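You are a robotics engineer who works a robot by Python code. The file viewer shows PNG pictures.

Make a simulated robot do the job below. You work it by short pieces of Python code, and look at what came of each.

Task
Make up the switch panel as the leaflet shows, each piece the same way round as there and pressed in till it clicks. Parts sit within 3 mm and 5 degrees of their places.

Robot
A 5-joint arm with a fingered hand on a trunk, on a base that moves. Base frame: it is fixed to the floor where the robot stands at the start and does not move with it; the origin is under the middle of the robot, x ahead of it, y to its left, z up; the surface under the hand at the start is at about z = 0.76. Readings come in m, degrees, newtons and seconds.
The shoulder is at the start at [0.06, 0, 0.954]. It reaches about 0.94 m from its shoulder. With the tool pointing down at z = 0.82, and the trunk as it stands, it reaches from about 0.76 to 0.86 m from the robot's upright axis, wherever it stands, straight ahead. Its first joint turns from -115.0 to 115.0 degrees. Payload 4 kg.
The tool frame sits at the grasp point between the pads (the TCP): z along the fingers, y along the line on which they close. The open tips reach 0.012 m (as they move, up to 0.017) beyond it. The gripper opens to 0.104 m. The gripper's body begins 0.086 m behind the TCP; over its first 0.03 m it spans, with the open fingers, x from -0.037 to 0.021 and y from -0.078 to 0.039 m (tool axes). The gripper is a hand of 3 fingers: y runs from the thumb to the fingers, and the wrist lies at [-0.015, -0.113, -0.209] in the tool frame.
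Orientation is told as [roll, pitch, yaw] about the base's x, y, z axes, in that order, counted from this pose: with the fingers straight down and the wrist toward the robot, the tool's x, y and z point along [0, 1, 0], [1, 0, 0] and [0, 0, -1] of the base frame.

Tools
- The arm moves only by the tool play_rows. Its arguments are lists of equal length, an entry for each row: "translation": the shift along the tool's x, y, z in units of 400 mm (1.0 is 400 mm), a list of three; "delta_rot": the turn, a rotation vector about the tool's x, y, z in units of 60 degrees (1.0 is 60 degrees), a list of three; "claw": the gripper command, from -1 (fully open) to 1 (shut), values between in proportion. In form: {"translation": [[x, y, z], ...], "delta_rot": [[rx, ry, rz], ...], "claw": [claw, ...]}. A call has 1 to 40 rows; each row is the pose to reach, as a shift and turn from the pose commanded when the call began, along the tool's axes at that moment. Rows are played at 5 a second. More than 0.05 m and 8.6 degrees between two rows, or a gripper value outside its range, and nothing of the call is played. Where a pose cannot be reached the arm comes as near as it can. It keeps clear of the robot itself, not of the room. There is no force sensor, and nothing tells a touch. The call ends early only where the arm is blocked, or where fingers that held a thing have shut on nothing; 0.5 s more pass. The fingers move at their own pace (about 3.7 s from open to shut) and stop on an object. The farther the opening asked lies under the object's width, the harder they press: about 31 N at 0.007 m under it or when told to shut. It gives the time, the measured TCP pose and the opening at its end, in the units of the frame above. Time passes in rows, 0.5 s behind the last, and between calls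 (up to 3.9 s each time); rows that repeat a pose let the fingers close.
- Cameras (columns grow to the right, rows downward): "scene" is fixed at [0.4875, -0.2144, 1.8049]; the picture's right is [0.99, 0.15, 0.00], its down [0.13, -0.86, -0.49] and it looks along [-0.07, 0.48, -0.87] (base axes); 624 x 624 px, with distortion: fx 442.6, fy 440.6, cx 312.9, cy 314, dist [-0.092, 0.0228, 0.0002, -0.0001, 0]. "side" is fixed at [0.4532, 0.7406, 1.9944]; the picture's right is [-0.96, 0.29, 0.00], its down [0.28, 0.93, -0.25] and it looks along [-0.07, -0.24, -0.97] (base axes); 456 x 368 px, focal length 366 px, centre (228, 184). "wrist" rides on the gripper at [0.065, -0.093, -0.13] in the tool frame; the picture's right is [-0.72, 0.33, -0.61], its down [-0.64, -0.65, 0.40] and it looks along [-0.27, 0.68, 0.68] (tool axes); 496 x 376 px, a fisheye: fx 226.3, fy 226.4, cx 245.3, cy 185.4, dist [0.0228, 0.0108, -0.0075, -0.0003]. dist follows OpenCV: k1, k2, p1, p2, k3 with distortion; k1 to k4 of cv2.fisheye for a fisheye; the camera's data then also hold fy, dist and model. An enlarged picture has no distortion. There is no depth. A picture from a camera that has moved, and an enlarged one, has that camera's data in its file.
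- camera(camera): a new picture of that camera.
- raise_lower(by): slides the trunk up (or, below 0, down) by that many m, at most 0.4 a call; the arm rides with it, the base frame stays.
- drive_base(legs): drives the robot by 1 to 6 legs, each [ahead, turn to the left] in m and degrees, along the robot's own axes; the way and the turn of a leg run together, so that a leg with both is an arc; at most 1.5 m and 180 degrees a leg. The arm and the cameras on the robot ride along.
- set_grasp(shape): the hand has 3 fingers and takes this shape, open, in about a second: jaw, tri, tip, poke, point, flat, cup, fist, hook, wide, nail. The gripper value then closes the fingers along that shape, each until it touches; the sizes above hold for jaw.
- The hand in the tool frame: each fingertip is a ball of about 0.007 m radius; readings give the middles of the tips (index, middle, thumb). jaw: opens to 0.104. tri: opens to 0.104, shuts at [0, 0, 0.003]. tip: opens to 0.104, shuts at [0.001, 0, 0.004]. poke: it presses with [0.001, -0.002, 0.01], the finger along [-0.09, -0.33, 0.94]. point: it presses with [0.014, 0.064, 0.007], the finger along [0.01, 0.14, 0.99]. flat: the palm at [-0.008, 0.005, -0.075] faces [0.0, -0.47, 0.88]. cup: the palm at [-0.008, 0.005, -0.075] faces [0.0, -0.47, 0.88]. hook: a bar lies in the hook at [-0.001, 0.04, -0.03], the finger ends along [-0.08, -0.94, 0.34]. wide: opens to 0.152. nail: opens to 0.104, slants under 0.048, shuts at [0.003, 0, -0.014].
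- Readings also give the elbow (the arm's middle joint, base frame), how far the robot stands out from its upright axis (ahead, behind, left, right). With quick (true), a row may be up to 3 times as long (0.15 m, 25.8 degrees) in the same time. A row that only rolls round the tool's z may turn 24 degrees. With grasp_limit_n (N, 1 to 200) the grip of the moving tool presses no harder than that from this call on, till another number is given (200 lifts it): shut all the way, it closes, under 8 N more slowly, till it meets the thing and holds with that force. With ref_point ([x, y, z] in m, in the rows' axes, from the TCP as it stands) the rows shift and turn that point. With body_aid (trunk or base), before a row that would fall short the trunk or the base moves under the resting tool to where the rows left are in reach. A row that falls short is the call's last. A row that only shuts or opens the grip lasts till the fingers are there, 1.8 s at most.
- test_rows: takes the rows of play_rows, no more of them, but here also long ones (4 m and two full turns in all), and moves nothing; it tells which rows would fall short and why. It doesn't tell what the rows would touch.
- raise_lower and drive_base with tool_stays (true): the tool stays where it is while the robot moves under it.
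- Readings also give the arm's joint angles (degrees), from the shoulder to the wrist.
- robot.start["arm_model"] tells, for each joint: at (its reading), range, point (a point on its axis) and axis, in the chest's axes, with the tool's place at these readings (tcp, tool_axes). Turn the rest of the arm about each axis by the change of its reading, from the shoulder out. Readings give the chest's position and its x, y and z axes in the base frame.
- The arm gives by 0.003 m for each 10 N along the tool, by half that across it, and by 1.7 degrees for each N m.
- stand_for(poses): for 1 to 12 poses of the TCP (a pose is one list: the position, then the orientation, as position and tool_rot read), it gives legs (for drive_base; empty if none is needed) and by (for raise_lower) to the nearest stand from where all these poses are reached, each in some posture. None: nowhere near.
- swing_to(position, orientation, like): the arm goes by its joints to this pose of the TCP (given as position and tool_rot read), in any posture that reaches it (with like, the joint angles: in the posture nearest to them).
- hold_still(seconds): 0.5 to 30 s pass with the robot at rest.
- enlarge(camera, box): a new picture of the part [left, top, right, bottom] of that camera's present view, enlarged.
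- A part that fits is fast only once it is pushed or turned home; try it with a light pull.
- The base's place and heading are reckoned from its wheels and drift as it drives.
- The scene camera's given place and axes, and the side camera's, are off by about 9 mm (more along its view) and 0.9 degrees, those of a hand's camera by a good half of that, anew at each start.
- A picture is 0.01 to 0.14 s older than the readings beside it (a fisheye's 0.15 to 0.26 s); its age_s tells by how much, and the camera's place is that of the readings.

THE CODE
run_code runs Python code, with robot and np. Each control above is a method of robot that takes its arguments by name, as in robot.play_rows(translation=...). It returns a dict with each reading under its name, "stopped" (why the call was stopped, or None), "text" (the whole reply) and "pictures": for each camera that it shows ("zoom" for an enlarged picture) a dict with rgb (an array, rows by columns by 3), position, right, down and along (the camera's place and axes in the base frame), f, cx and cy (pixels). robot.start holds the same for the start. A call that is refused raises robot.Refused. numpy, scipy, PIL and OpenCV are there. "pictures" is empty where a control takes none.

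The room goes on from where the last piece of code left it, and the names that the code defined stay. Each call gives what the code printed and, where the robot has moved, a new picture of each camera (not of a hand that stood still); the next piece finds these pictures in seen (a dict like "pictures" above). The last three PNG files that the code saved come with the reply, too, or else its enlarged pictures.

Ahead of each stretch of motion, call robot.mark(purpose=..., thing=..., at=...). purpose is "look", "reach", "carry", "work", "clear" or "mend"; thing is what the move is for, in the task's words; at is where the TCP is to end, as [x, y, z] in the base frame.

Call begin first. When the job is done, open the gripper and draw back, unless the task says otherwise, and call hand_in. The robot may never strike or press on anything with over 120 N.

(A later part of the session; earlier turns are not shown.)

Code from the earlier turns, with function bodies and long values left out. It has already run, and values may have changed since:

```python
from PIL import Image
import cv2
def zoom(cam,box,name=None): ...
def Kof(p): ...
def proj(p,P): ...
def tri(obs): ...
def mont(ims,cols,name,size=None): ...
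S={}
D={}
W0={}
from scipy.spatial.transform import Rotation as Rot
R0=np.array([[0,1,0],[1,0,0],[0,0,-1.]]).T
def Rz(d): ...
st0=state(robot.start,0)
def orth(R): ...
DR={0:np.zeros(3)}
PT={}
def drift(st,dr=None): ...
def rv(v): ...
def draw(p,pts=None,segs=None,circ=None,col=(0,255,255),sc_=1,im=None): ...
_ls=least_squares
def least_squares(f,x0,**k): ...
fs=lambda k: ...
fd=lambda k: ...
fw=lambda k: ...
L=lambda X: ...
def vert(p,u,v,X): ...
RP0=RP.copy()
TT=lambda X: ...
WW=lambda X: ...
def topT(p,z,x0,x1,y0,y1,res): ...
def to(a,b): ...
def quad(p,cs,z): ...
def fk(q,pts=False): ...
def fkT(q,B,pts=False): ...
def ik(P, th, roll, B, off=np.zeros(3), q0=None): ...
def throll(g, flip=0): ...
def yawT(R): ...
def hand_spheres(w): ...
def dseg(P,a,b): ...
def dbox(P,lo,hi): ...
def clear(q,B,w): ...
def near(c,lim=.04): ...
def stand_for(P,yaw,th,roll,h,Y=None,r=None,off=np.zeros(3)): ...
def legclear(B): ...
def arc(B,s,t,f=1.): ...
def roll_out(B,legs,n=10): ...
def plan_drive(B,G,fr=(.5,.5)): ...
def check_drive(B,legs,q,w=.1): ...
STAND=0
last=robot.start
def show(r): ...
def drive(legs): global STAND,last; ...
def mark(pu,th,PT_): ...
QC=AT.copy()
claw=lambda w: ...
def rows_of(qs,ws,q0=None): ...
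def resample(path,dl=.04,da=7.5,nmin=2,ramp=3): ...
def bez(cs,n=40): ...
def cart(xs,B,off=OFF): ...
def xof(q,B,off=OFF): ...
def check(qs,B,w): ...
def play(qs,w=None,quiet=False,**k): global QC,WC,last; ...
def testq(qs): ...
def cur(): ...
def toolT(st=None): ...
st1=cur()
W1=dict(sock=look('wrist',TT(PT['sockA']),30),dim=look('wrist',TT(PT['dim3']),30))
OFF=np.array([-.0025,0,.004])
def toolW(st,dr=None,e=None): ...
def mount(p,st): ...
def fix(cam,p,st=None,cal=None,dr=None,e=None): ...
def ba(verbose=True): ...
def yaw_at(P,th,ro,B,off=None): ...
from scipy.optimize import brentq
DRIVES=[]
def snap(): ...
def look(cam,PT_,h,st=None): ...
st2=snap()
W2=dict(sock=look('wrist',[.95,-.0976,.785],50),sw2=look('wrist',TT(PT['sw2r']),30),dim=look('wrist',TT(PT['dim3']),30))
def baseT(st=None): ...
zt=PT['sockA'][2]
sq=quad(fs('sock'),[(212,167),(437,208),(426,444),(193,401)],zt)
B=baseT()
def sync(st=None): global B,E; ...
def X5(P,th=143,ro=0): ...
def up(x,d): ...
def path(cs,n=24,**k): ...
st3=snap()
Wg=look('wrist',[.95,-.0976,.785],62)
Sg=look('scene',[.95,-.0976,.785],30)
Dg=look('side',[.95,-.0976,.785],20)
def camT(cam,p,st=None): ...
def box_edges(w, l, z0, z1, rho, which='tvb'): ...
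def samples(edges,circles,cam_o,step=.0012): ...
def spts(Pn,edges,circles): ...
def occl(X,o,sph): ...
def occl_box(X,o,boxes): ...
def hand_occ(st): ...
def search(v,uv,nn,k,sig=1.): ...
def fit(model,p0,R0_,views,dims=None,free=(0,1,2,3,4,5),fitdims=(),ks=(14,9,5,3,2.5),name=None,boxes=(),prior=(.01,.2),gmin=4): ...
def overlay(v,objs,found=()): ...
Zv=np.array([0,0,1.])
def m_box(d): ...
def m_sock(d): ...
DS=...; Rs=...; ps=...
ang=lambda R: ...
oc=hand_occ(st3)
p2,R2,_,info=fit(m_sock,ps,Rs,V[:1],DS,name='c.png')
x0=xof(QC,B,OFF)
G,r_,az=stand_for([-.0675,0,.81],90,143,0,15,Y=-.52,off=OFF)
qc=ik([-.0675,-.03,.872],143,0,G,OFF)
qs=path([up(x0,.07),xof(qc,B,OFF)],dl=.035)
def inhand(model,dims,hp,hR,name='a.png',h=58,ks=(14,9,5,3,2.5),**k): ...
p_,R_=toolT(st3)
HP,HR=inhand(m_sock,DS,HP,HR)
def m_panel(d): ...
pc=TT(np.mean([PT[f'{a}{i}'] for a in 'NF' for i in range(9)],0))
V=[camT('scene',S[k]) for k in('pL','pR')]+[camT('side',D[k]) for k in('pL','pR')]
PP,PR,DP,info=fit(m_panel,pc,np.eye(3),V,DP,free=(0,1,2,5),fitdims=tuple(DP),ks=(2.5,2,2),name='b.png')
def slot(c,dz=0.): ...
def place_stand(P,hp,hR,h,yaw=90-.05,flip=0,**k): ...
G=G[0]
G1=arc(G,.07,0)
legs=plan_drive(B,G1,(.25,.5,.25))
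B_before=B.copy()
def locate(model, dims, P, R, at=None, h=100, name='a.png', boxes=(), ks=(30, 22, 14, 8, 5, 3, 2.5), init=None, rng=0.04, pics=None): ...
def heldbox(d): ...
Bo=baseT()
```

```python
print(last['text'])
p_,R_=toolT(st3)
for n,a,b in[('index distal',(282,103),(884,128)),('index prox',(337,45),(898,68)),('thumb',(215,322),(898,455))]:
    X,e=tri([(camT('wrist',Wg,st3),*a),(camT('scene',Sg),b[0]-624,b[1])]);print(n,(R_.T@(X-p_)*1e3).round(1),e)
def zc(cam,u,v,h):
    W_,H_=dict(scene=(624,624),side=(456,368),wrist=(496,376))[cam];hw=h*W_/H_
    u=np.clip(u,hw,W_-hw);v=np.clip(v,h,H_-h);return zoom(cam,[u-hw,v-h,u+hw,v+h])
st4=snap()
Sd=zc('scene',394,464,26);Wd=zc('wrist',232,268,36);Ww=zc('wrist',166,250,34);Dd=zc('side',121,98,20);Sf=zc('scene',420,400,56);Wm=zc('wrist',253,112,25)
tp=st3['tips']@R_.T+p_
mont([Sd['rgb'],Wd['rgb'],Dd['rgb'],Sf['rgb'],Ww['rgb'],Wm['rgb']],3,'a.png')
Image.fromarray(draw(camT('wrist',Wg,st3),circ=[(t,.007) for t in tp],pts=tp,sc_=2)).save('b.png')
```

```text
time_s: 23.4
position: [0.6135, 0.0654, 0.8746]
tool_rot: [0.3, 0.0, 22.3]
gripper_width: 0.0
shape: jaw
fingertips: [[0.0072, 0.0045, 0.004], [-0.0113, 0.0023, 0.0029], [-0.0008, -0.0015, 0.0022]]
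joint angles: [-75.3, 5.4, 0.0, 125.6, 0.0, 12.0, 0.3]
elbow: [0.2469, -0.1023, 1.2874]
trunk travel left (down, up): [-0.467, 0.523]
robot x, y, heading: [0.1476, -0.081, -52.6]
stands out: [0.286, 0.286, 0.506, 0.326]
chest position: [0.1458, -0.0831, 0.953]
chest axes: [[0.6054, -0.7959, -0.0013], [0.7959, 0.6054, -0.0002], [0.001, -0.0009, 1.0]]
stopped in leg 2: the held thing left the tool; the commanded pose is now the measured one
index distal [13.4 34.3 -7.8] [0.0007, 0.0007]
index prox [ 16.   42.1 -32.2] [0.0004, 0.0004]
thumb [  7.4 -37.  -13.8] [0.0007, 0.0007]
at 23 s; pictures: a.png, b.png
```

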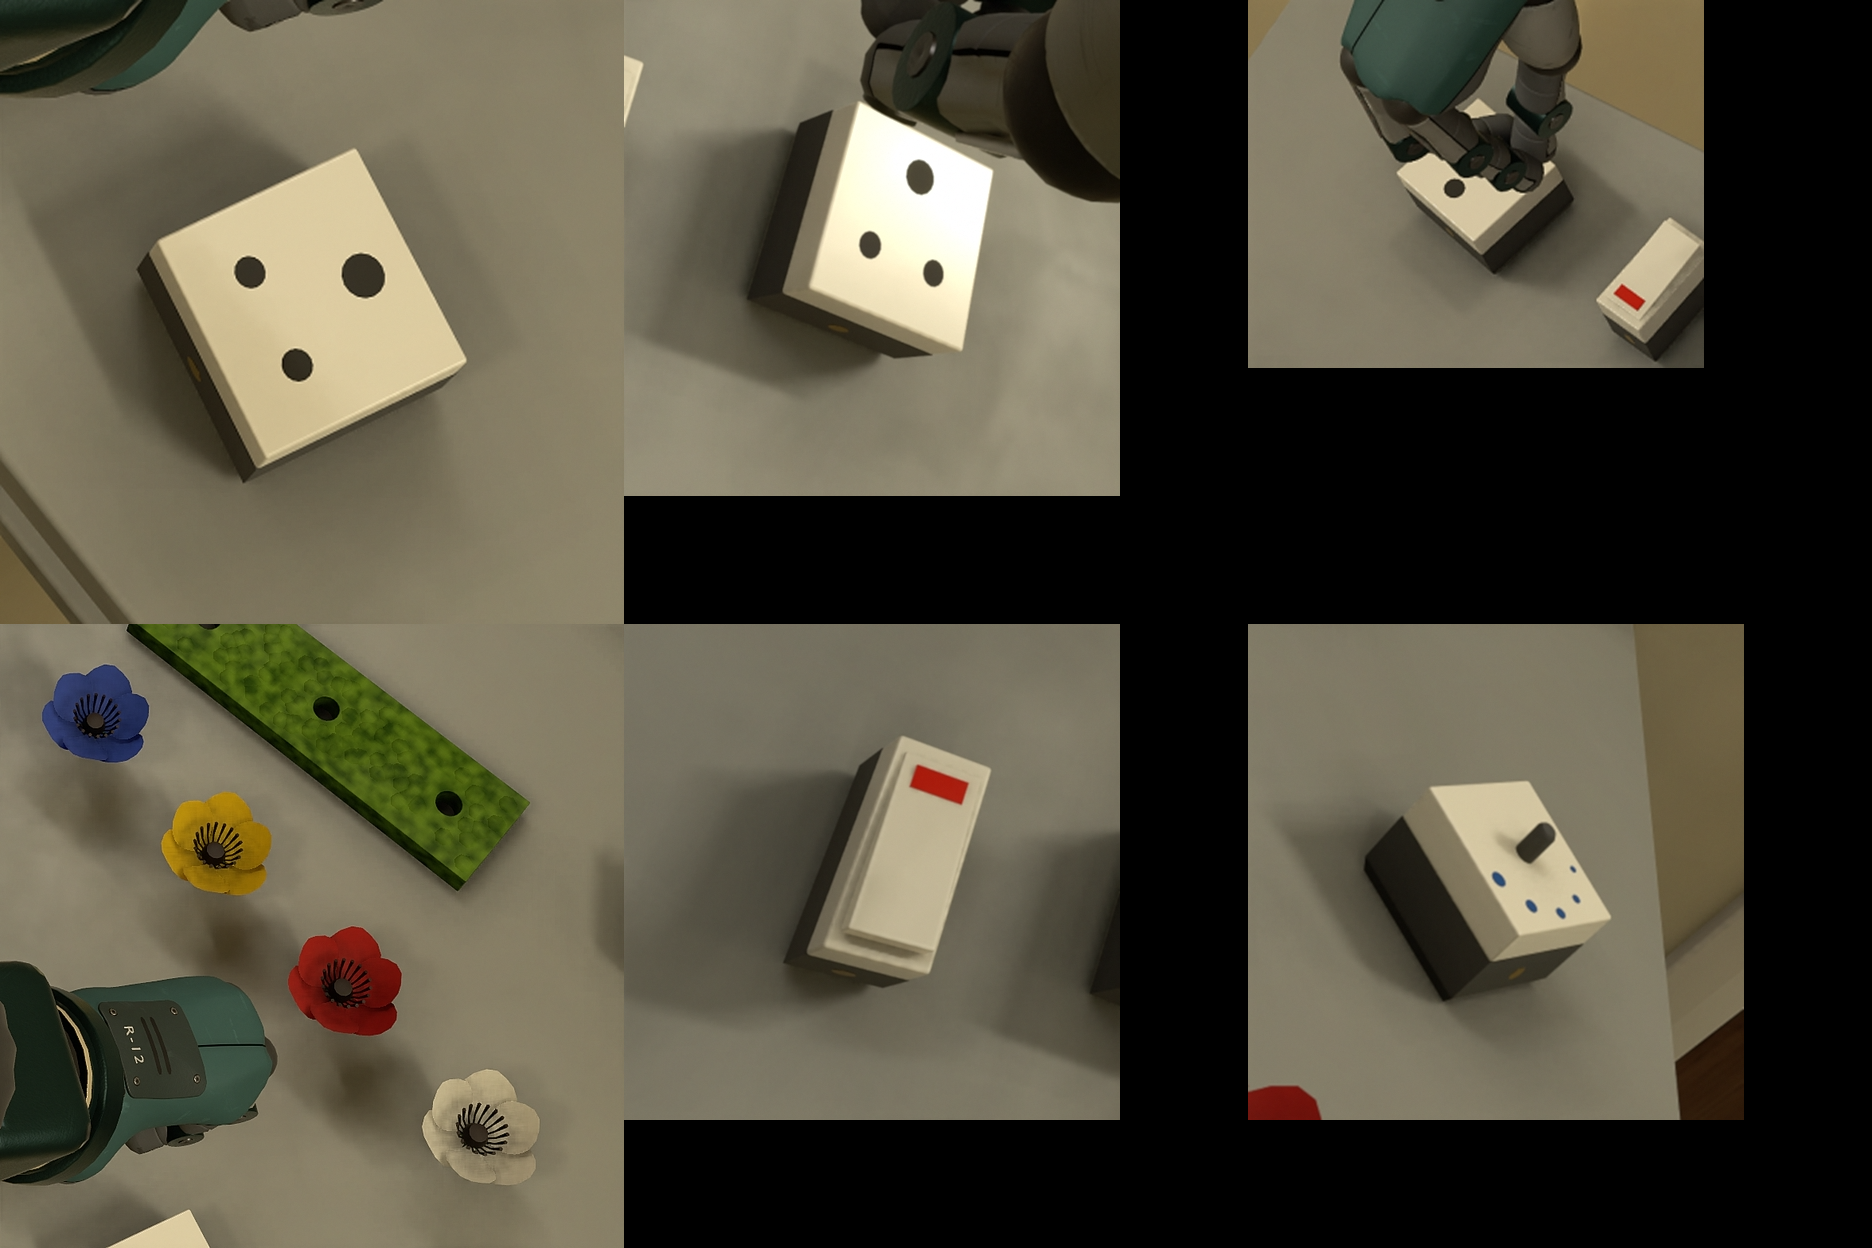

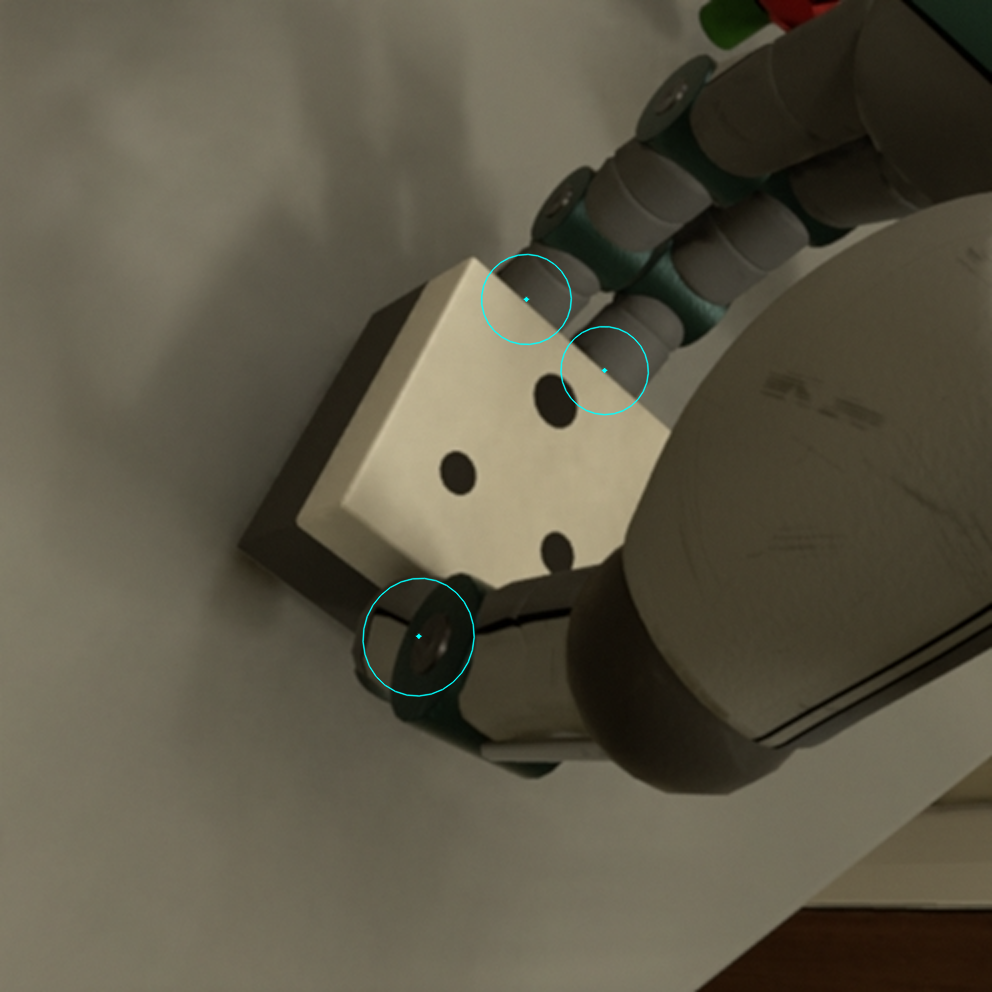

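```python
def rect(x,y0,y1,z0,z1=None):
    z1=z0 if z1 is None else z1;c=[np.array(a,float) for a in([-x,y0,z0],[x,y0,z0],[x,y1,z1],[-x,y1,z1])];return [(c[i],c[(i+1)%4],Zv,Zv,0) for i in range(4)]
def m_usb(d): return m_box(d)+rect(d['bx'],d['b0'],d['b1'],0)+rect(d['bx'],-d['b1'],-d['b0'],0),[]
def m_red(d): return m_box(d)+box_edges(d['rw'],d['rl'],0,d['rh'],.0003,'t'),[]
def m_sw(d):
    zf=lambda y:d['z0']+(d['z1']-d['z0'])*(y+d['ry'])/(2*d['ry'])
    return m_box(d)+rect(d['rx'],-d['ry'],d['ry'],d['z0'],d['z1'])+rect(d['mx'],d['m0'],d['m1'],zf(d['m0'])+.0001,zf(d['m1'])+.0001),[]
def m_dim(d):
    ci=[(np.array([d['R']*np.cos(a),d['R']*np.sin(a),0]),d['r1']+(d['r5']-d['r1'])*i/4,Zv) for i,a in enumerate(np.pi/2-(np.arange(5)-2)*d['da']*50)]
    return m_box(d),ci
base={k:DS[k] for k in('w','l','hc','h','rho','rb','dw','dl')};nb=dict(base,w=.0221)
PARTS={}
def rep(n,r): PARTS[n]=r[:3];print(n,r[0],ang(r[1]),{k:round(float(v)*1e3,2) for k,v in r[2].items()},r[3]['inl'],r[3]['med'])
ims=[]
def go(n,model,P,yaw,V,d,fd_):
    r=fit(model,P,Rz(yaw-90),V,d,free=(0,1,2,5),ks=(10,6));r=fit(model,r[0],r[1],V,d,free=(0,1,2,5),fitdims=fd_,ks=(6,4,3,2.5));rep(n,r);ims.extend(overlay(v,[(model,r[2],r[0],r[1])])[100:470,100:470] if v['cam']!='side' else overlay(v,[(model,r[2],r[0],r[1])])[:,40:410] for v in V[:2])
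two=lambda k:[camT('scene',S[k]),camT('side',D[k])]
q_=quad(fs('red'),[(403,877-624),(393,939-624),(223,939-624),(234,877-624)],zt);go('red',m_red,q_[0],q_[1],two('red'),dict(nb,rw=.015,rl=.028,rh=.0015),('w','rw','rl','rh'))
q_=quad(fs('usb'),[(1031-624,893-624),(998-624,959-624),(830-624,910-624),(866-624,846-624)],zt);go('usb',m_usb,q_[0],q_[1],two('usb'),dict(nb,bx=.0065,b0=.006,b1=.012),('w','bx','b0','b1'))
dsw=dict(nb,rx=.0085,ry=.019,z0=.0045,z1=.001,mx=.006,m0=.0115,m1=.0165)
q_=quad(fix('wrist',W0['sw2'],st0),[(1226-992,151.5),(1315.5-992,154),(1312-992,320),(1217-992,323)],zt);go('sw2',m_sw,q_[0],q_[1],two('sw2')+[camT('wrist',W0['sw2'],st0),camT('wrist',W2['sw2'],st2)],dsw,('w','rx','ry','z0','z1','mx','m0','m1'))
q_=quad(fd('sw1'),[(1075.5-912,200),(1115-912,251),(1216.5-912,164),(1176-912,112)],zt);go('sw1',m_sw,q_[0],q_[1],two('sw1'),PARTS['sw2'][2],())
q_=quad(fs('dim'),[(1066-624,420),(850-624,380),(854-624,183),(1064-624,223)],zt);go('dim',m_dim,q_[0],-49.6,two('dim')+[camT('wrist',W1['dim'],st1)],dict(base,R=.018,r1=.001,r5=.0022,da=np.radians(36)/50),('R','r1','r5','da'))
q_=quad(fix('scene',Sd),[(356,149),(467,362),(266,459),(157,242)],zt)
r=fit(m_sock,q_[0],Rz(q_[1]-90),[camT('scene',Sd)],DS,free=(0,1,5),ks=(6,4,3,2.5));rep('sock',r)
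mont(ims,4,'b.png')
Bo=baseT();locate(m_sock,DS,*PARTS['sock'][:2],pics=Wd,rng=.03);DRIVES.append((B_before,legs,Bo,baseT()))
st4=snap()
for n,m_,pic in(('sw2',m_sw,Ww),('dim',m_dim,Wm)):
    r=fit(m_,*PARTS[n][:2],[camT('wrist',pic,st4)],PARTS[n][2],free=(0,1,5));print(n,(r[0]-PARTS[n][0])*1e3,ang(r[1]))
```

```text
red [-0.015  -0.1256  0.791 ] [  0.     0.   -37.84] {'w': 22.22, 'l': 44.75, 'hc': 12.25, 'h': 27.73, 'rho': 1.1, 'rb': 0.3, 'dw': -0.23, 'dl': 0.14, 'rw': 15.98, 'rl': 28.42, 'rh': 0.94} 0.98 0.21
usb [ 0.2021 -0.0673  0.7912] [  0.     0.   -57.28] {'w': 22.21, 'l': 44.75, 'hc': 12.25, 'h': 27.73, 'rho': 1.1, 'rb': 0.3, 'dw': -0.23, 'dl': 0.14, 'bx': 6.69, 'b0': 5.87, 'b1': 12.09} 0.98 0.19
sw2 [ 0.8222 -0.1224  0.7912] [ 0.    0.   -8.86] {'w': 22.13, 'l': 44.75, 'hc': 12.25, 'h': 27.73, 'rho': 1.1, 'rb': 0.3, 'dw': -0.23, 'dl': 0.14, 'rx': 8.86, 'ry': 18.73, 'z0': 4.45, 'z1': 1.05, 'mx': 6.19, 'm0': 11.39, 'm1': 16.73} 0.93 0.31
sw1 [0.2339 0.3188 0.7914] [  0.     0.   -22.59] {'w': 22.13, 'l': 44.75, 'hc': 12.25, 'h': 27.73, 'rho': 1.1, 'rb': 0.3, 'dw': -0.23, 'dl': 0.14, 'rx': 8.86, 'ry': 18.73, 'z0': 4.45, 'z1': 1.05, 'mx': 6.19, 'm0': 11.39, 'm1': 16.73} 0.87 0.31
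dim [0.9465 0.1688 0.7913] [   0.     0.  -139.9] {'w': 44.57, 'l': 44.75, 'hc': 12.25, 'h': 27.73, 'rho': 1.1, 'rb': 0.3, 'dw': -0.23, 'dl': 0.14, 'R': 18.46, 'r1': 0.95, 'r5': 2.16, 'da': 12.24} 0.97 0.31
sock [ 0.9078 -0.1279  0.7913] [  0.     0.   -14.27] {'w': 44.57, 'l': 44.75, 'hc': 12.25, 'h': 27.73, 'rho': 1.1, 'rb': 0.3, 'dw': -0.23, 'dl': 0.14, 'ya': 11.46, 'ra': 4.11, 'xb': 9.45, 'yb': -8.46, 'rs': 2.92} 0.99 0.28
seen off by [-14.   -0.3  -1.7] 1.48 {'n': [398], 'inl': 1.0, 'med': 0.14, 'sd': [0.09, 0.03, 0.14, 1.21]}
base T [  0.6072  -0.5436 -10.124 ]
sw2 [-0.3783 -0.3888  0.    ] [ 0.    0.   -8.83]
dim [-1.0931 -1.4707  0.    ] [   0.      0.   -139.76]
at 23 s; pictures: b.png, a.png
```

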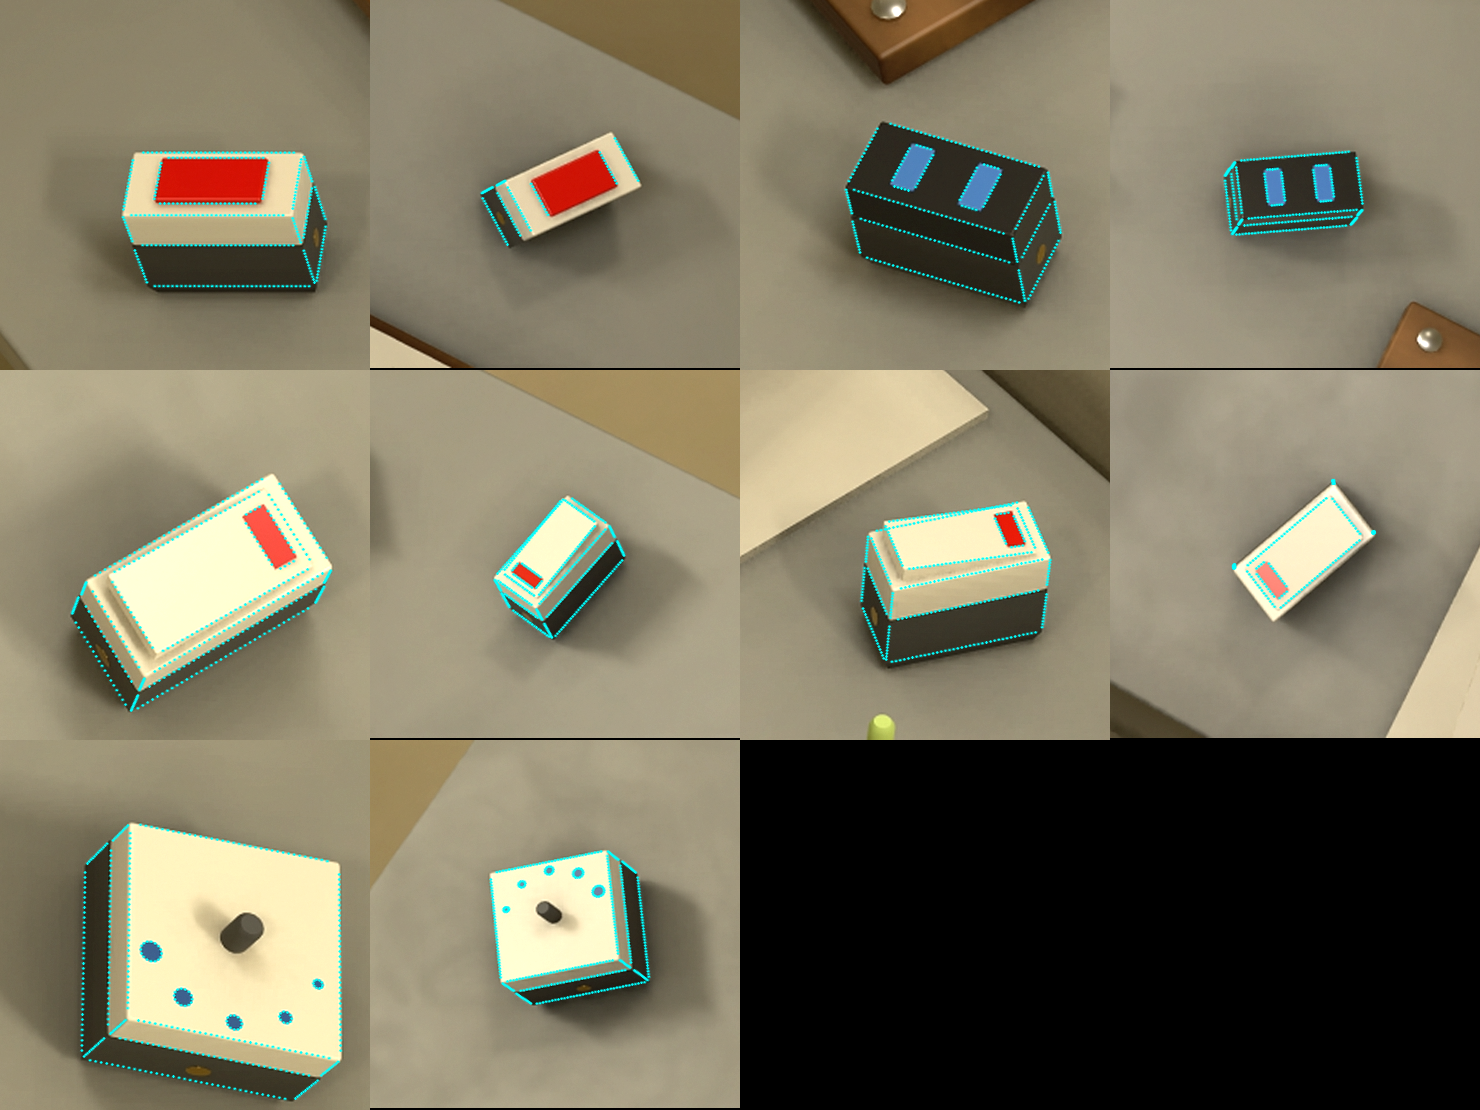

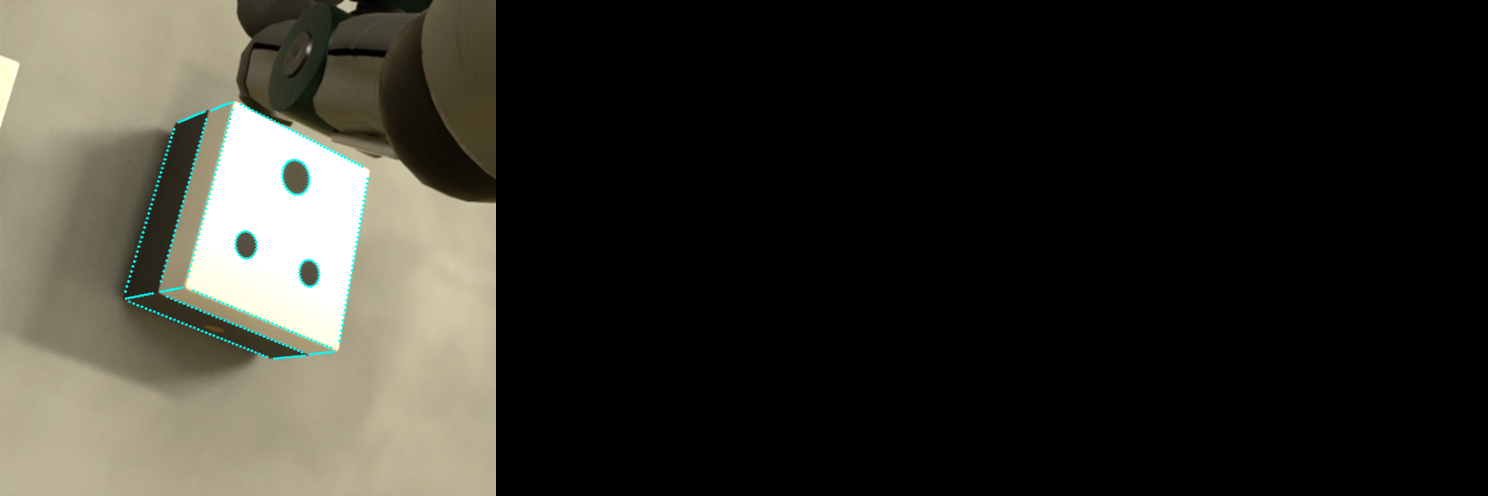

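```python
def sync(st=None,joints=True):
    global B,E,QC
    st=st or cur();B=baseT(st)
    if joints: QC=st['q'].copy()
    p_,R_=toolT(st);pf,Rf=fkT(QC,B);E=p_-pf
sync();Ps,Rs=PARTS['sock'][:2]
s_=brentq(lambda s:yaw_at(Ps,143,0,arc(B,s,0))-yawT(Rs),-.3,.3);legs=[[round(s_,4),0]];check_drive(B,legs,QC,.0);print(ik(Ps,143,0,arc(B,s_,0),OFF))
mark('mend','socket',fkT(QC,arc(B,s_,0))[0]);B_before=B.copy();drive(legs)
Bo=baseT();locate(m_sock,DS,Ps,Rs,h=60,rng=.02);DRIVES.append((B_before,legs,Bo,baseT()))
sync();print(yaw_at(Ps,143,0,B),yawT(Rs),E)
```

```text
legs [[0.1421, 0]] end [  0.7471  -0.5686 -10.124 ] leg clr 0.164 Y -0.569 -0.544 tcpY max -0.117 {}
[-85.8615  13.7231   0.     131.6565   0.      -2.3796   0.    ]
{'stopped': None, 'time_s': 25.1, 'position': [0.7004, -0.0466, 0.8761], 'tool_rot': [0.2, -0.1, 22.4], 'gripper_width': 0.0, 'fingertips': [[0.0065, 0.006, 0.0037], [-0.0103, 0.0035, 0.004], [-0.0012, -0.0042, 0.0024]], 'joint angles': [-75.3, 5.4, 0.0, 125.6, 0.0, 12.0, 0.4], 'robot x, y, heading': [0.2354, -0.1972, -52.9], 'chest position': [0.2314, -0.1963, 0.9549]}
base T [ 0.7468 -0.569  -9.9888]
seen off by [-1.8  1.8  0.6] 0.07 {'n': [306], 'inl': 1.0, 'med': 0.19, 'sd': [0.03, 0.08, 0.25, 2.15]}
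base T [  0.7481  -0.5705 -10.056 ]
75.92244530011163 75.73440421652089 [0.0003 0.0004 0.0011]
at 25 s; pictures: scene, wrist, side, a.png
```

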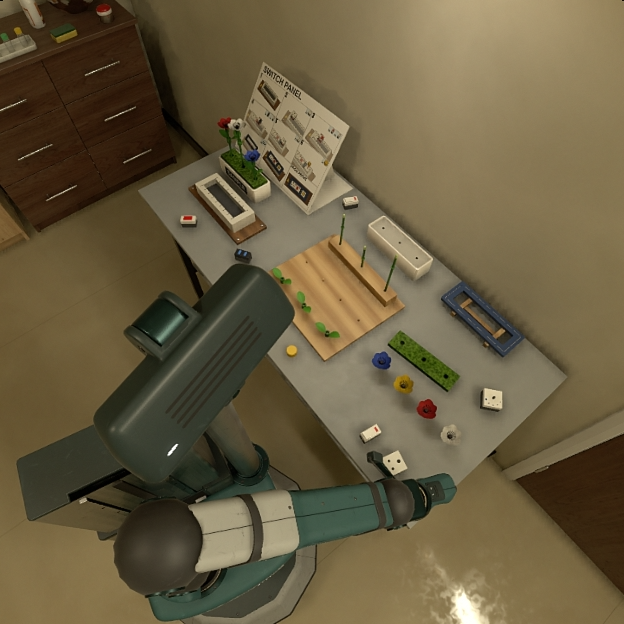

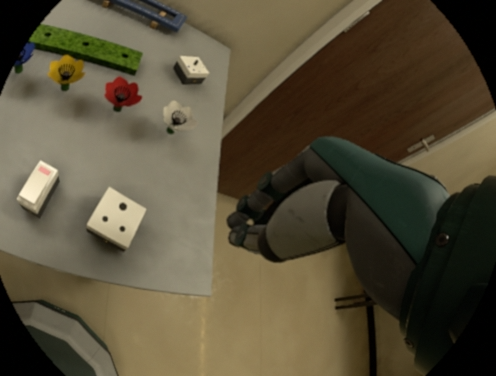

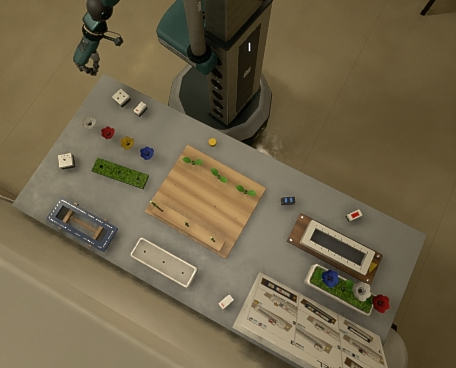

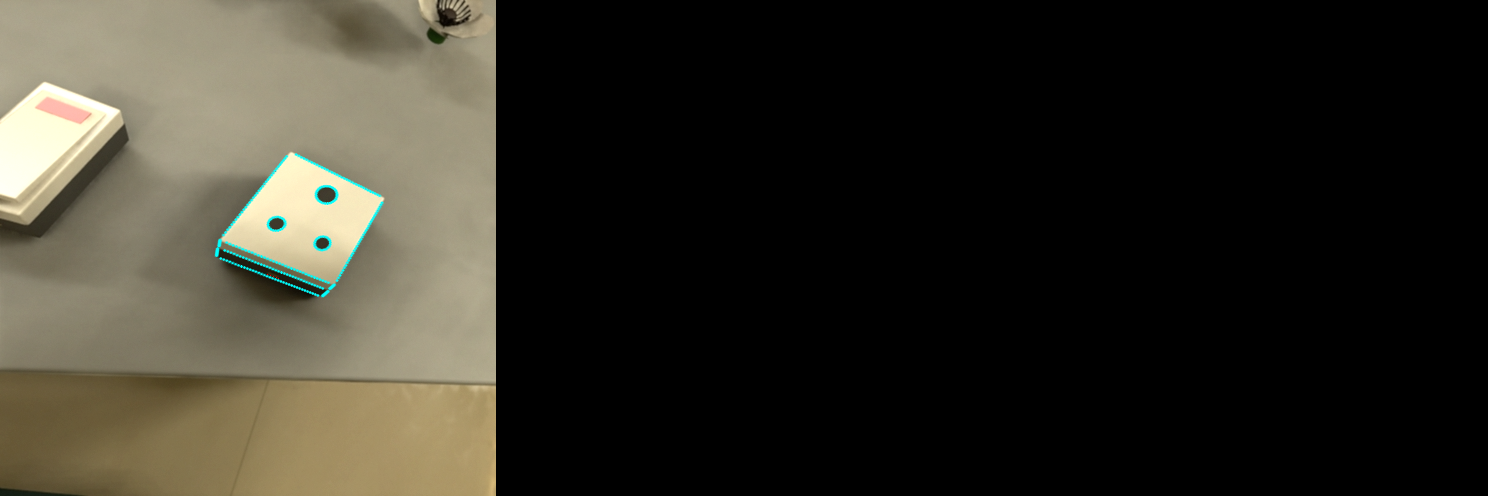

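```python
OFF=np.array([-.0025,-.0015,.004])
g=X5(Ps-[0,0,.010]);qs=path([up(g,.085),up(g,.06),g],dl=.0095);check(qs,B,.064);print([round(xof(q,B,OFF)[2]-g[2],3) for q in qs])
mark('mend','socket',g[:3]+[0,0,.004]);play(qs,.064)
st=snap();p_,R_=toolT(st);hp,hR=inhand(m_sock,DS,R_.T@(Ps-p_),R_.T@Rs,name='a.png')
```

```text
18 rows; clearance {} joint margin [ 26.  23.  16. 103. 172.]
[np.float64(0.091), np.float64(0.09), np.float64(0.089), np.float64(0.088), np.float64(0.086), np.float64(0.084), np.float64(0.081), np.float64(0.077), np.float64(0.071), np.float64(0.064), np.float64(0.056), np.float64(0.047), np.float64(0.038), np.float64(0.028), np.float64(0.019), np.float64(0.009), np.float64(0.003), np.float64(0.0)]
{'stopped': None, 'time_s': 29.0, 'position': [0.6483, 0.0232, 0.7847], 'tool_rot': [0.0, 0.0, 33.3], 'gripper_width': 0.0618, 'fingertips': [[0.0053, 0.0389, 0.0036], [-0.0099, 0.0391, 0.0042], [-0.0009, -0.0402, 0.0024]], 'joint angles': [-86.0, 15.7, 0.0, 131.5, 0.0, -4.2, 0.0], 'robot x, y, heading': [0.2353, -0.1971, -52.9], 'chest position': [0.2315, -0.1963, 0.9549]}
in hand [-1.2 -1.9 -6. ] part rot [  0.14  -0.25 -14.23] {'n': [306], 'inl': 0.99, 'med': 0.11, 'sd': [0.1, 0.1, 0.18, 3.14, 2.07, 1.67]}
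at 29 s; pictures: scene, wrist, side, a.png
```

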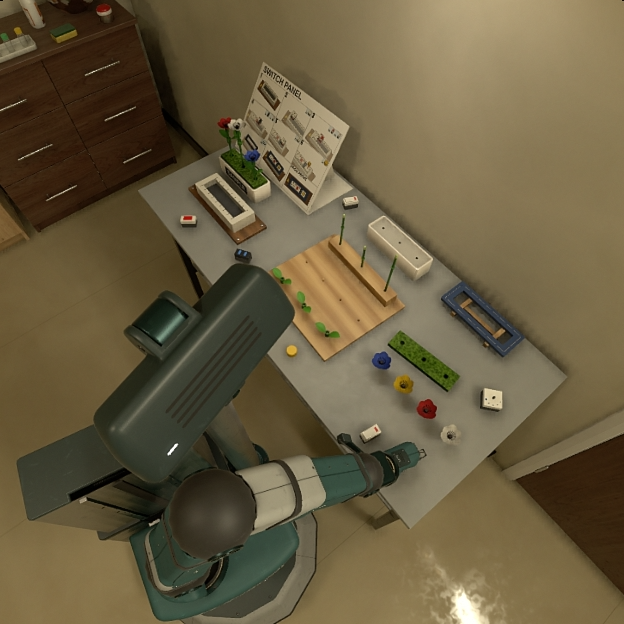

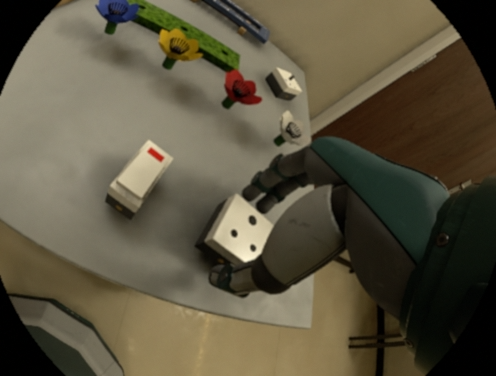

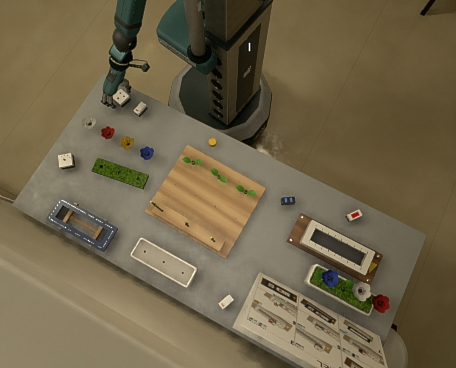

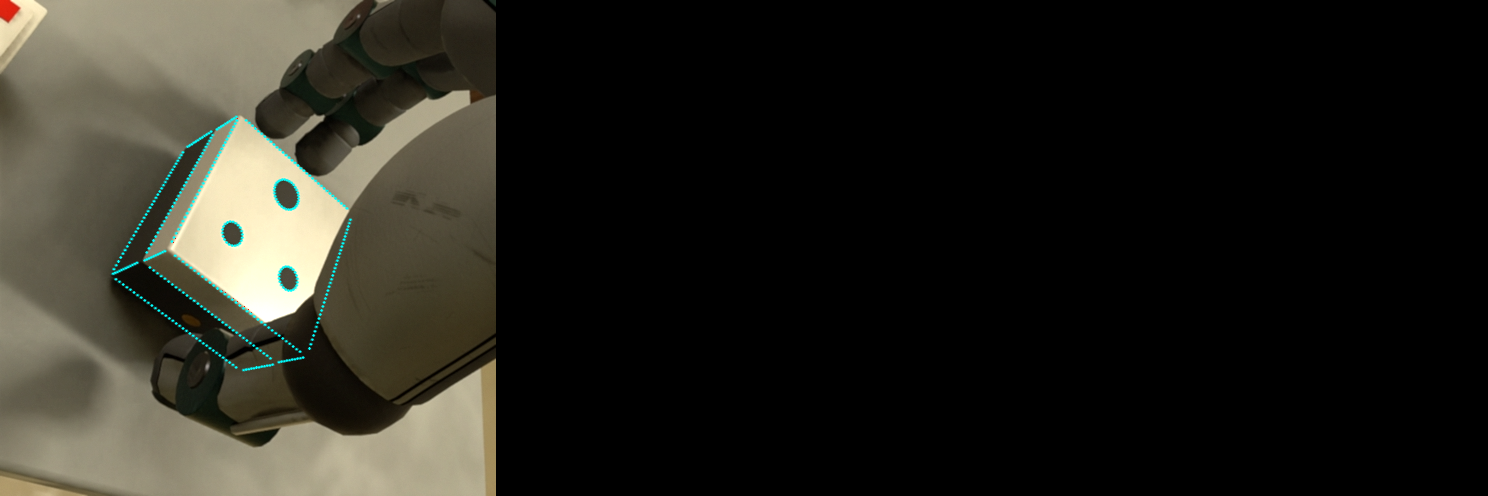

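```python
play([QC],0.0,grasp_limit_n=30)
HP,HR=inhand(m_sock,DS,hp,hR,name='a.png')
sync();x0=xof(QC,B,OFF)
G=place_stand(slot(1),HP,HR,2,Y=-.53);print(G)
qc=ik(slot(1)+[0,-.025,.05],143,0,G[0],OFF)
qs=path([up(x0,.07),xof(qc,B,OFF)],dl=.03);check(qs,B,.045)
mark('carry','socket',slot(1,.02));play(qs)
HP,HR=inhand(m_sock,DS,HP,HR,name='b.png');print(toolT()[0])
```

```text
{'stopped': None, 'time_s': 30.7, 'position': [0.6482, 0.0231, 0.7847], 'tool_rot': [0.0, 0.0, 33.3], 'gripper_width': 0.0349, 'fingertips': [[0.0072, 0.0248, 0.004], [-0.0112, 0.0245, 0.0036], [-0.0001, -0.0274, 0.003]], 'joint angles': [-86.0, 15.6, 0.0, 131.5, 0.0, -4.2, 0.0], 'robot x, y, heading': [0.2353, -0.1971, -52.9], 'chest position': [0.2315, -0.1963, 0.9549]}
in hand [-1.1 -1.2 -7.8] part rot [ -0.09   0.12 -14.59] {'n': [262], 'inl': 1.0, 'med': 0.11, 'sd': [0.13, 0.13, 0.22, 3.66, 2.16, 1.75]}
(array([-0.1153, -0.53  ,  2.    ]), 0.53, 90.2, np.float64(142.91), np.float64(-0.21))
6 rows; clearance {} joint margin [ 24.  27.  16. 104. 172.]
{'stopped': None, 'time_s': 32.3, 'position': [0.6703, 0.0626, 0.8624], 'tool_rot': [0.0, 0.1, 35.8], 'gripper_width': 0.0343, 'fingertips': [[0.0072, 0.0248, 0.004], [-0.0122, 0.0247, 0.0037], [-0.0001, -0.0274, 0.003]], 'joint angles': [-88.4, 11.3, 0.0, 120.3, 0.0, 11.4, -0.1], 'robot x, y, heading': [0.2353, -0.1971, -52.9], 'chest position': [0.2315, -0.1963, 0.9549]}
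in hand [-1.  -1.4 -8. ] part rot [ -0.34  -0.41 -13.03] {'n': [274], 'inl': 0.99, 'med': 0.12, 'sd': [0.08, 0.09, 0.16, 2.51, 1.86, 1.51]}
[ 0.8964 -0.083   0.8624]
at 32 s; pictures: scene, wrist, side, a.png, b.png
```

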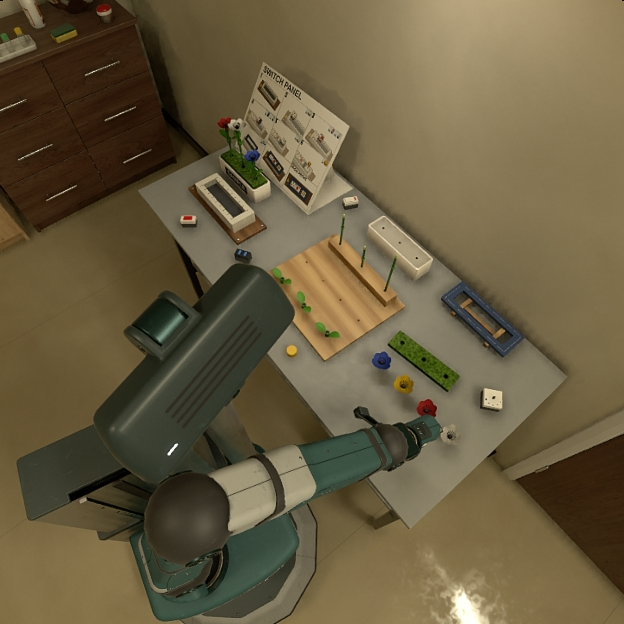

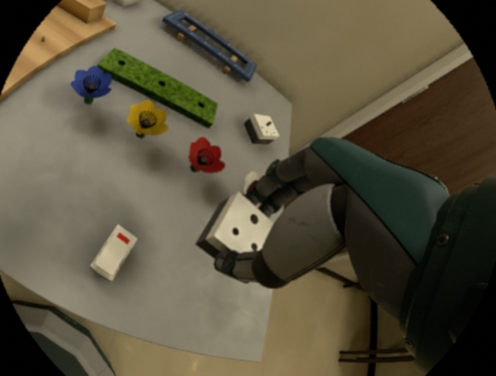

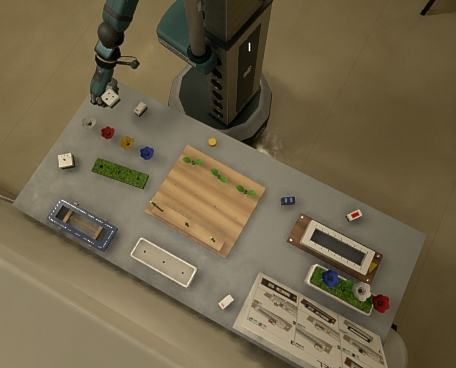

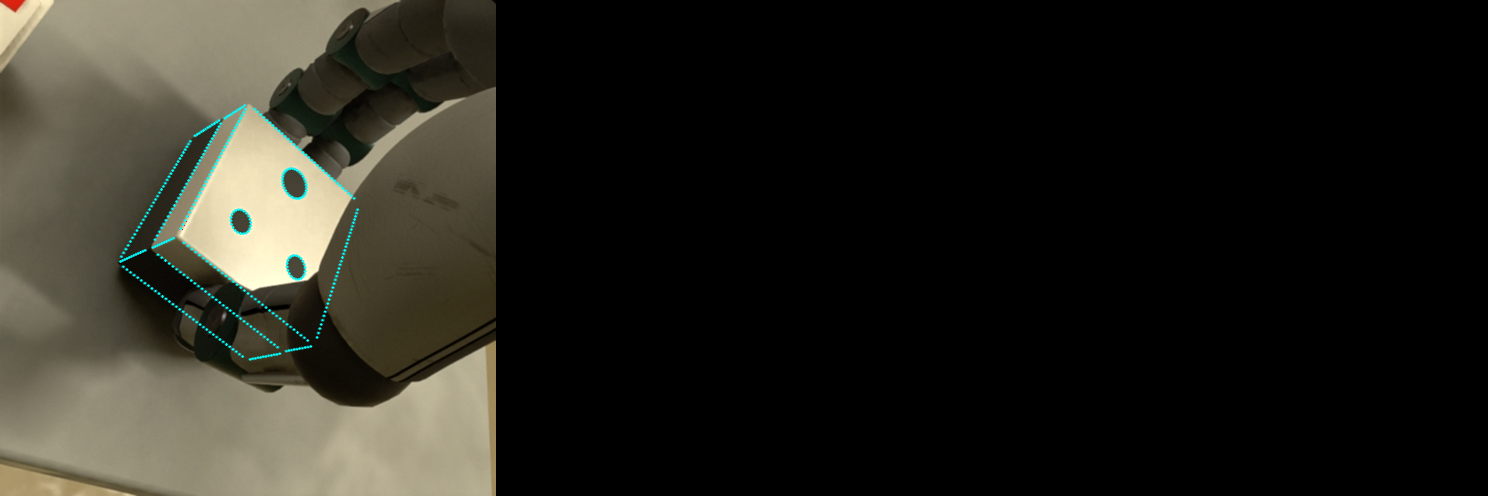

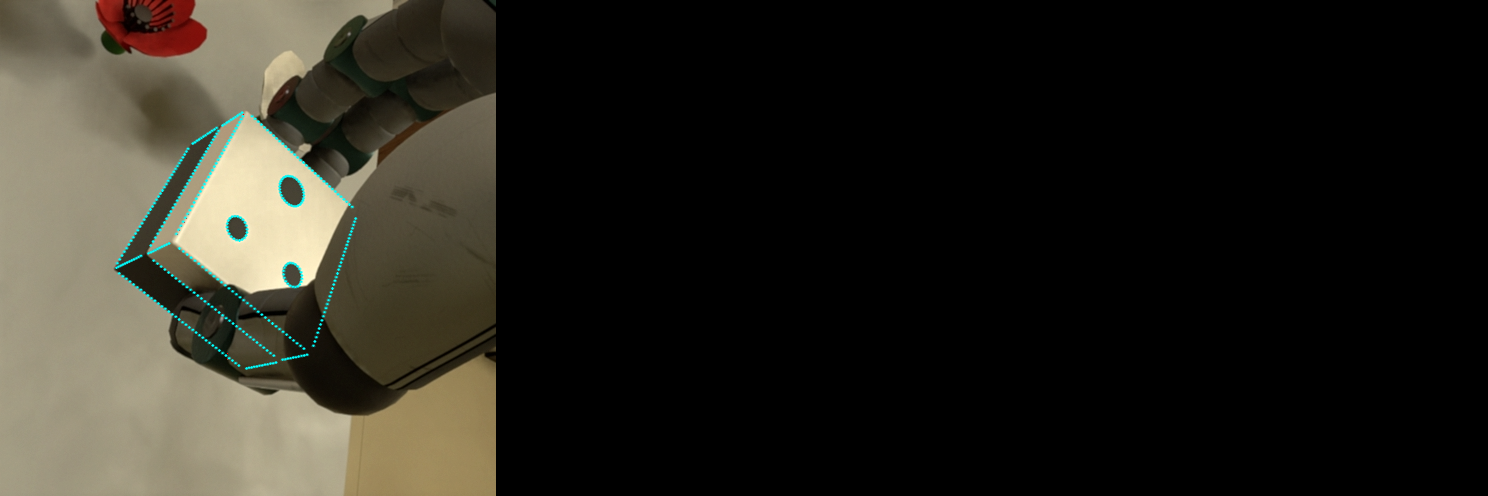

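```python
def hang(): return Rot.from_matrix(R0@HR@Rz(90)).as_euler('xyz',degrees=True).round(2)
print(hang())
sync();legs=[[-.27,3]];check_drive(B,legs,QC,.045);B_before=B.copy()
drive(legs)
HP,HR=inhand(m_sock,DS,HP,HR,name='a.png');print(hang(),toolT()[0])
```

```text
[-0.41  0.24 -1.38]
legs [[-0.27, 3]] end [ 0.4813 -0.5302 -7.0892] leg clr 0.165 Y -0.57 -0.53 tcpY max -0.035 {'heads': 0.023}
{'stopped': None, 'time_s': 34.4, 'position': [0.4795, 0.3042, 0.8627], 'tool_rot': [0.0, -0.1, 39.2], 'gripper_width': 0.0336, 'fingertips': [[0.0072, 0.0248, 0.004], [-0.0122, 0.0247, 0.0037], [-0.0008, -0.028, 0.0027]], 'joint angles': [-88.4, 11.3, 0.0, 120.4, 0.0, 11.3, 0.0], 'robot x, y, heading': [0.0603, 0.017, -49.3], 'chest position': [0.0583, 0.0176, 0.9546]}
base T [ 0.476  -0.53   -6.6873]
in hand [-1.5 -1.3 -7.9] part rot [-0.13 -0.58 -8.49] {'n': [269], 'inl': 1.0, 'med': 0.12, 'sd': [0.07, 0.09, 0.15, 2.41, 1.87, 1.59]}
[-0.58  0.23 -0.24] [ 0.5924 -0.0341  0.8627]
at 34 s; pictures: scene, wrist, side, a.png
```

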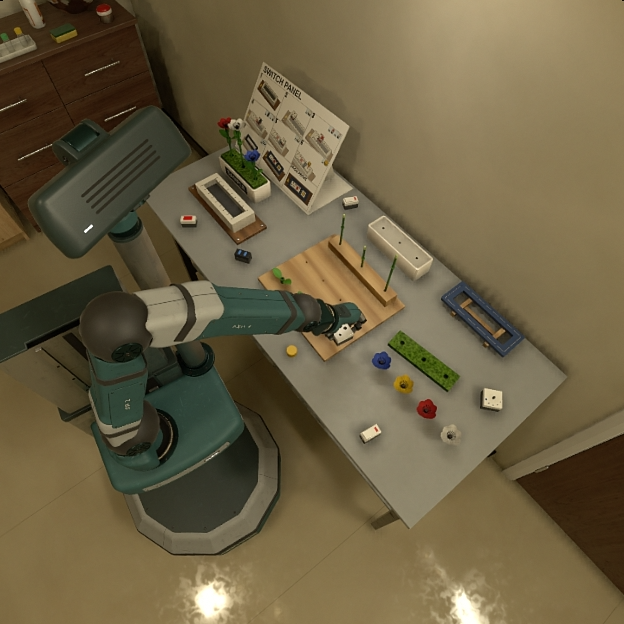

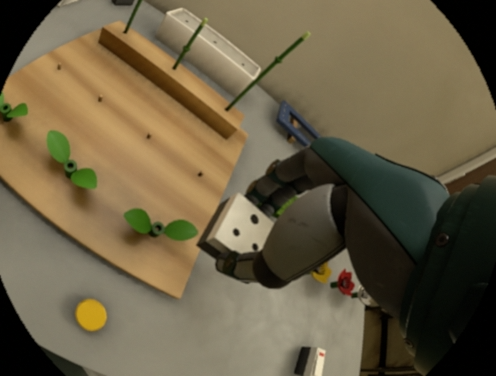

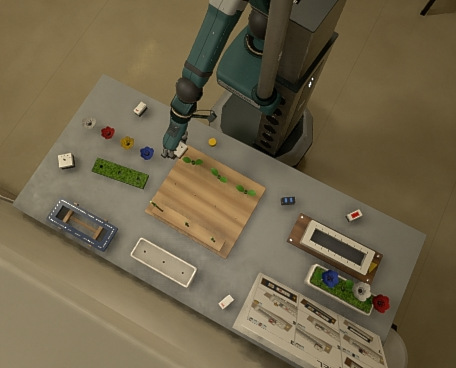

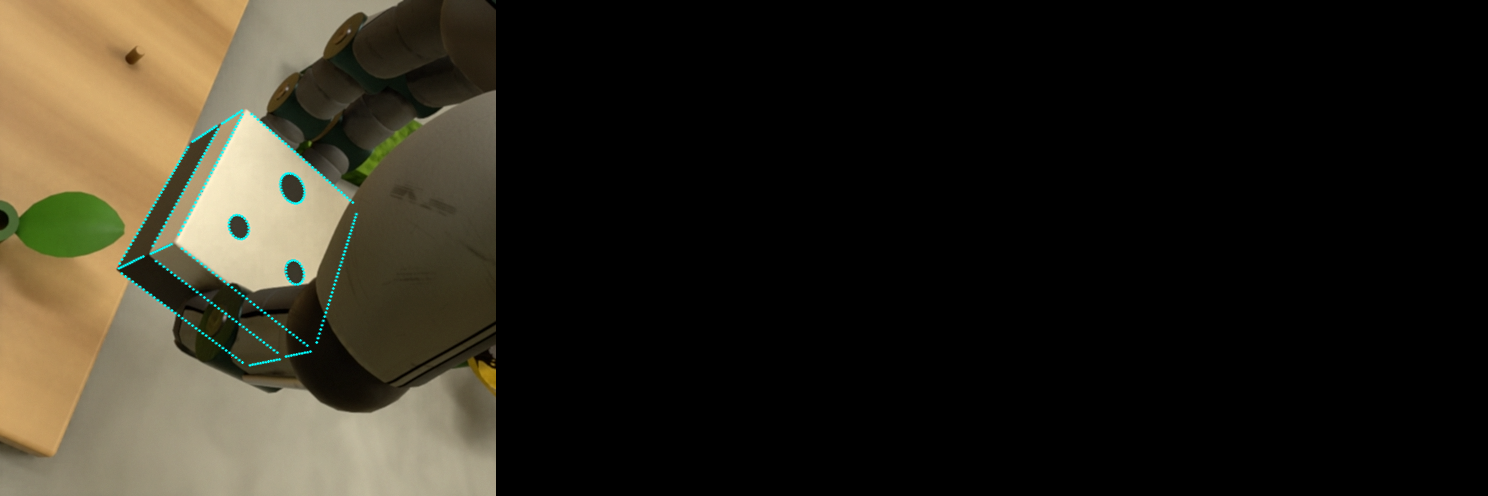

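```python
DS['h2']=.030
sync();G=place_stand(slot(1),HP,HR,6,Y=-.53)[0];G1=arc(G,.06,0);legs=plan_drive(B,G1);check_drive(B,legs,QC,.045);B_before=B.copy()
drive(legs)
assert not last['stopped']
HP,HR=inhand(m_sock,DS,HP,HR,name='a.png');print(hang(),toolT()[0])
Bo=baseT();locate(m_panel,DP,PP,PR,boxes=heldbox(DS),name='b.png');DRIVES.append((B_before,legs,Bo,baseT()))
```

```text
legs [[-0.2628, 5.66], [-0.2628, 7.03]] end [-0.0485 -0.5238  6.0027] leg clr 0.091 Y -0.53 -0.512 tcpY max -0.005 {'flowers': 0.048, 'planter': 0.058}
{'stopped': None, 'time_s': 38.0, 'position': [0.0179, 0.7526, 0.8627], 'tool_rot': [0.0, 0.0, 52.1], 'gripper_width': 0.0336, 'fingertips': [[0.0072, 0.0248, 0.004], [-0.0122, 0.0247, 0.0037], [-0.0008, -0.028, 0.0027]], 'joint angles': [-88.4, 11.3, 0.0, 120.4, 0.0, 11.3, 0.0], 'robot x, y, heading': [-0.3325, 0.3828, -36.6], 'chest position': [-0.3298, 0.3799, 0.9527]}
base T [-0.0549 -0.5256  6.2088]
in hand [-1.5 -1.3 -8. ] part rot [-0.21 -0.48  4.3 ] {'n': [268], 'inl': 1.0, 'med': 0.16, 'sd': [0.06, 0.11, 0.16, 2.58, 2.2, 1.72]}
[-0.48  0.21 -0.36] [-0.0508 -0.0159  0.8627]
seen off by [-12.2  -2.1   0.3] 0.19 {'n': [425], 'inl': 0.99, 'med': 0.27, 'sd': [0.05, 0.08, 0.11, 0.96]}
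base T [-0.0446 -0.5234  6.0171]
at 38 s; pictures: scene, wrist, side, a.png, b.png
```

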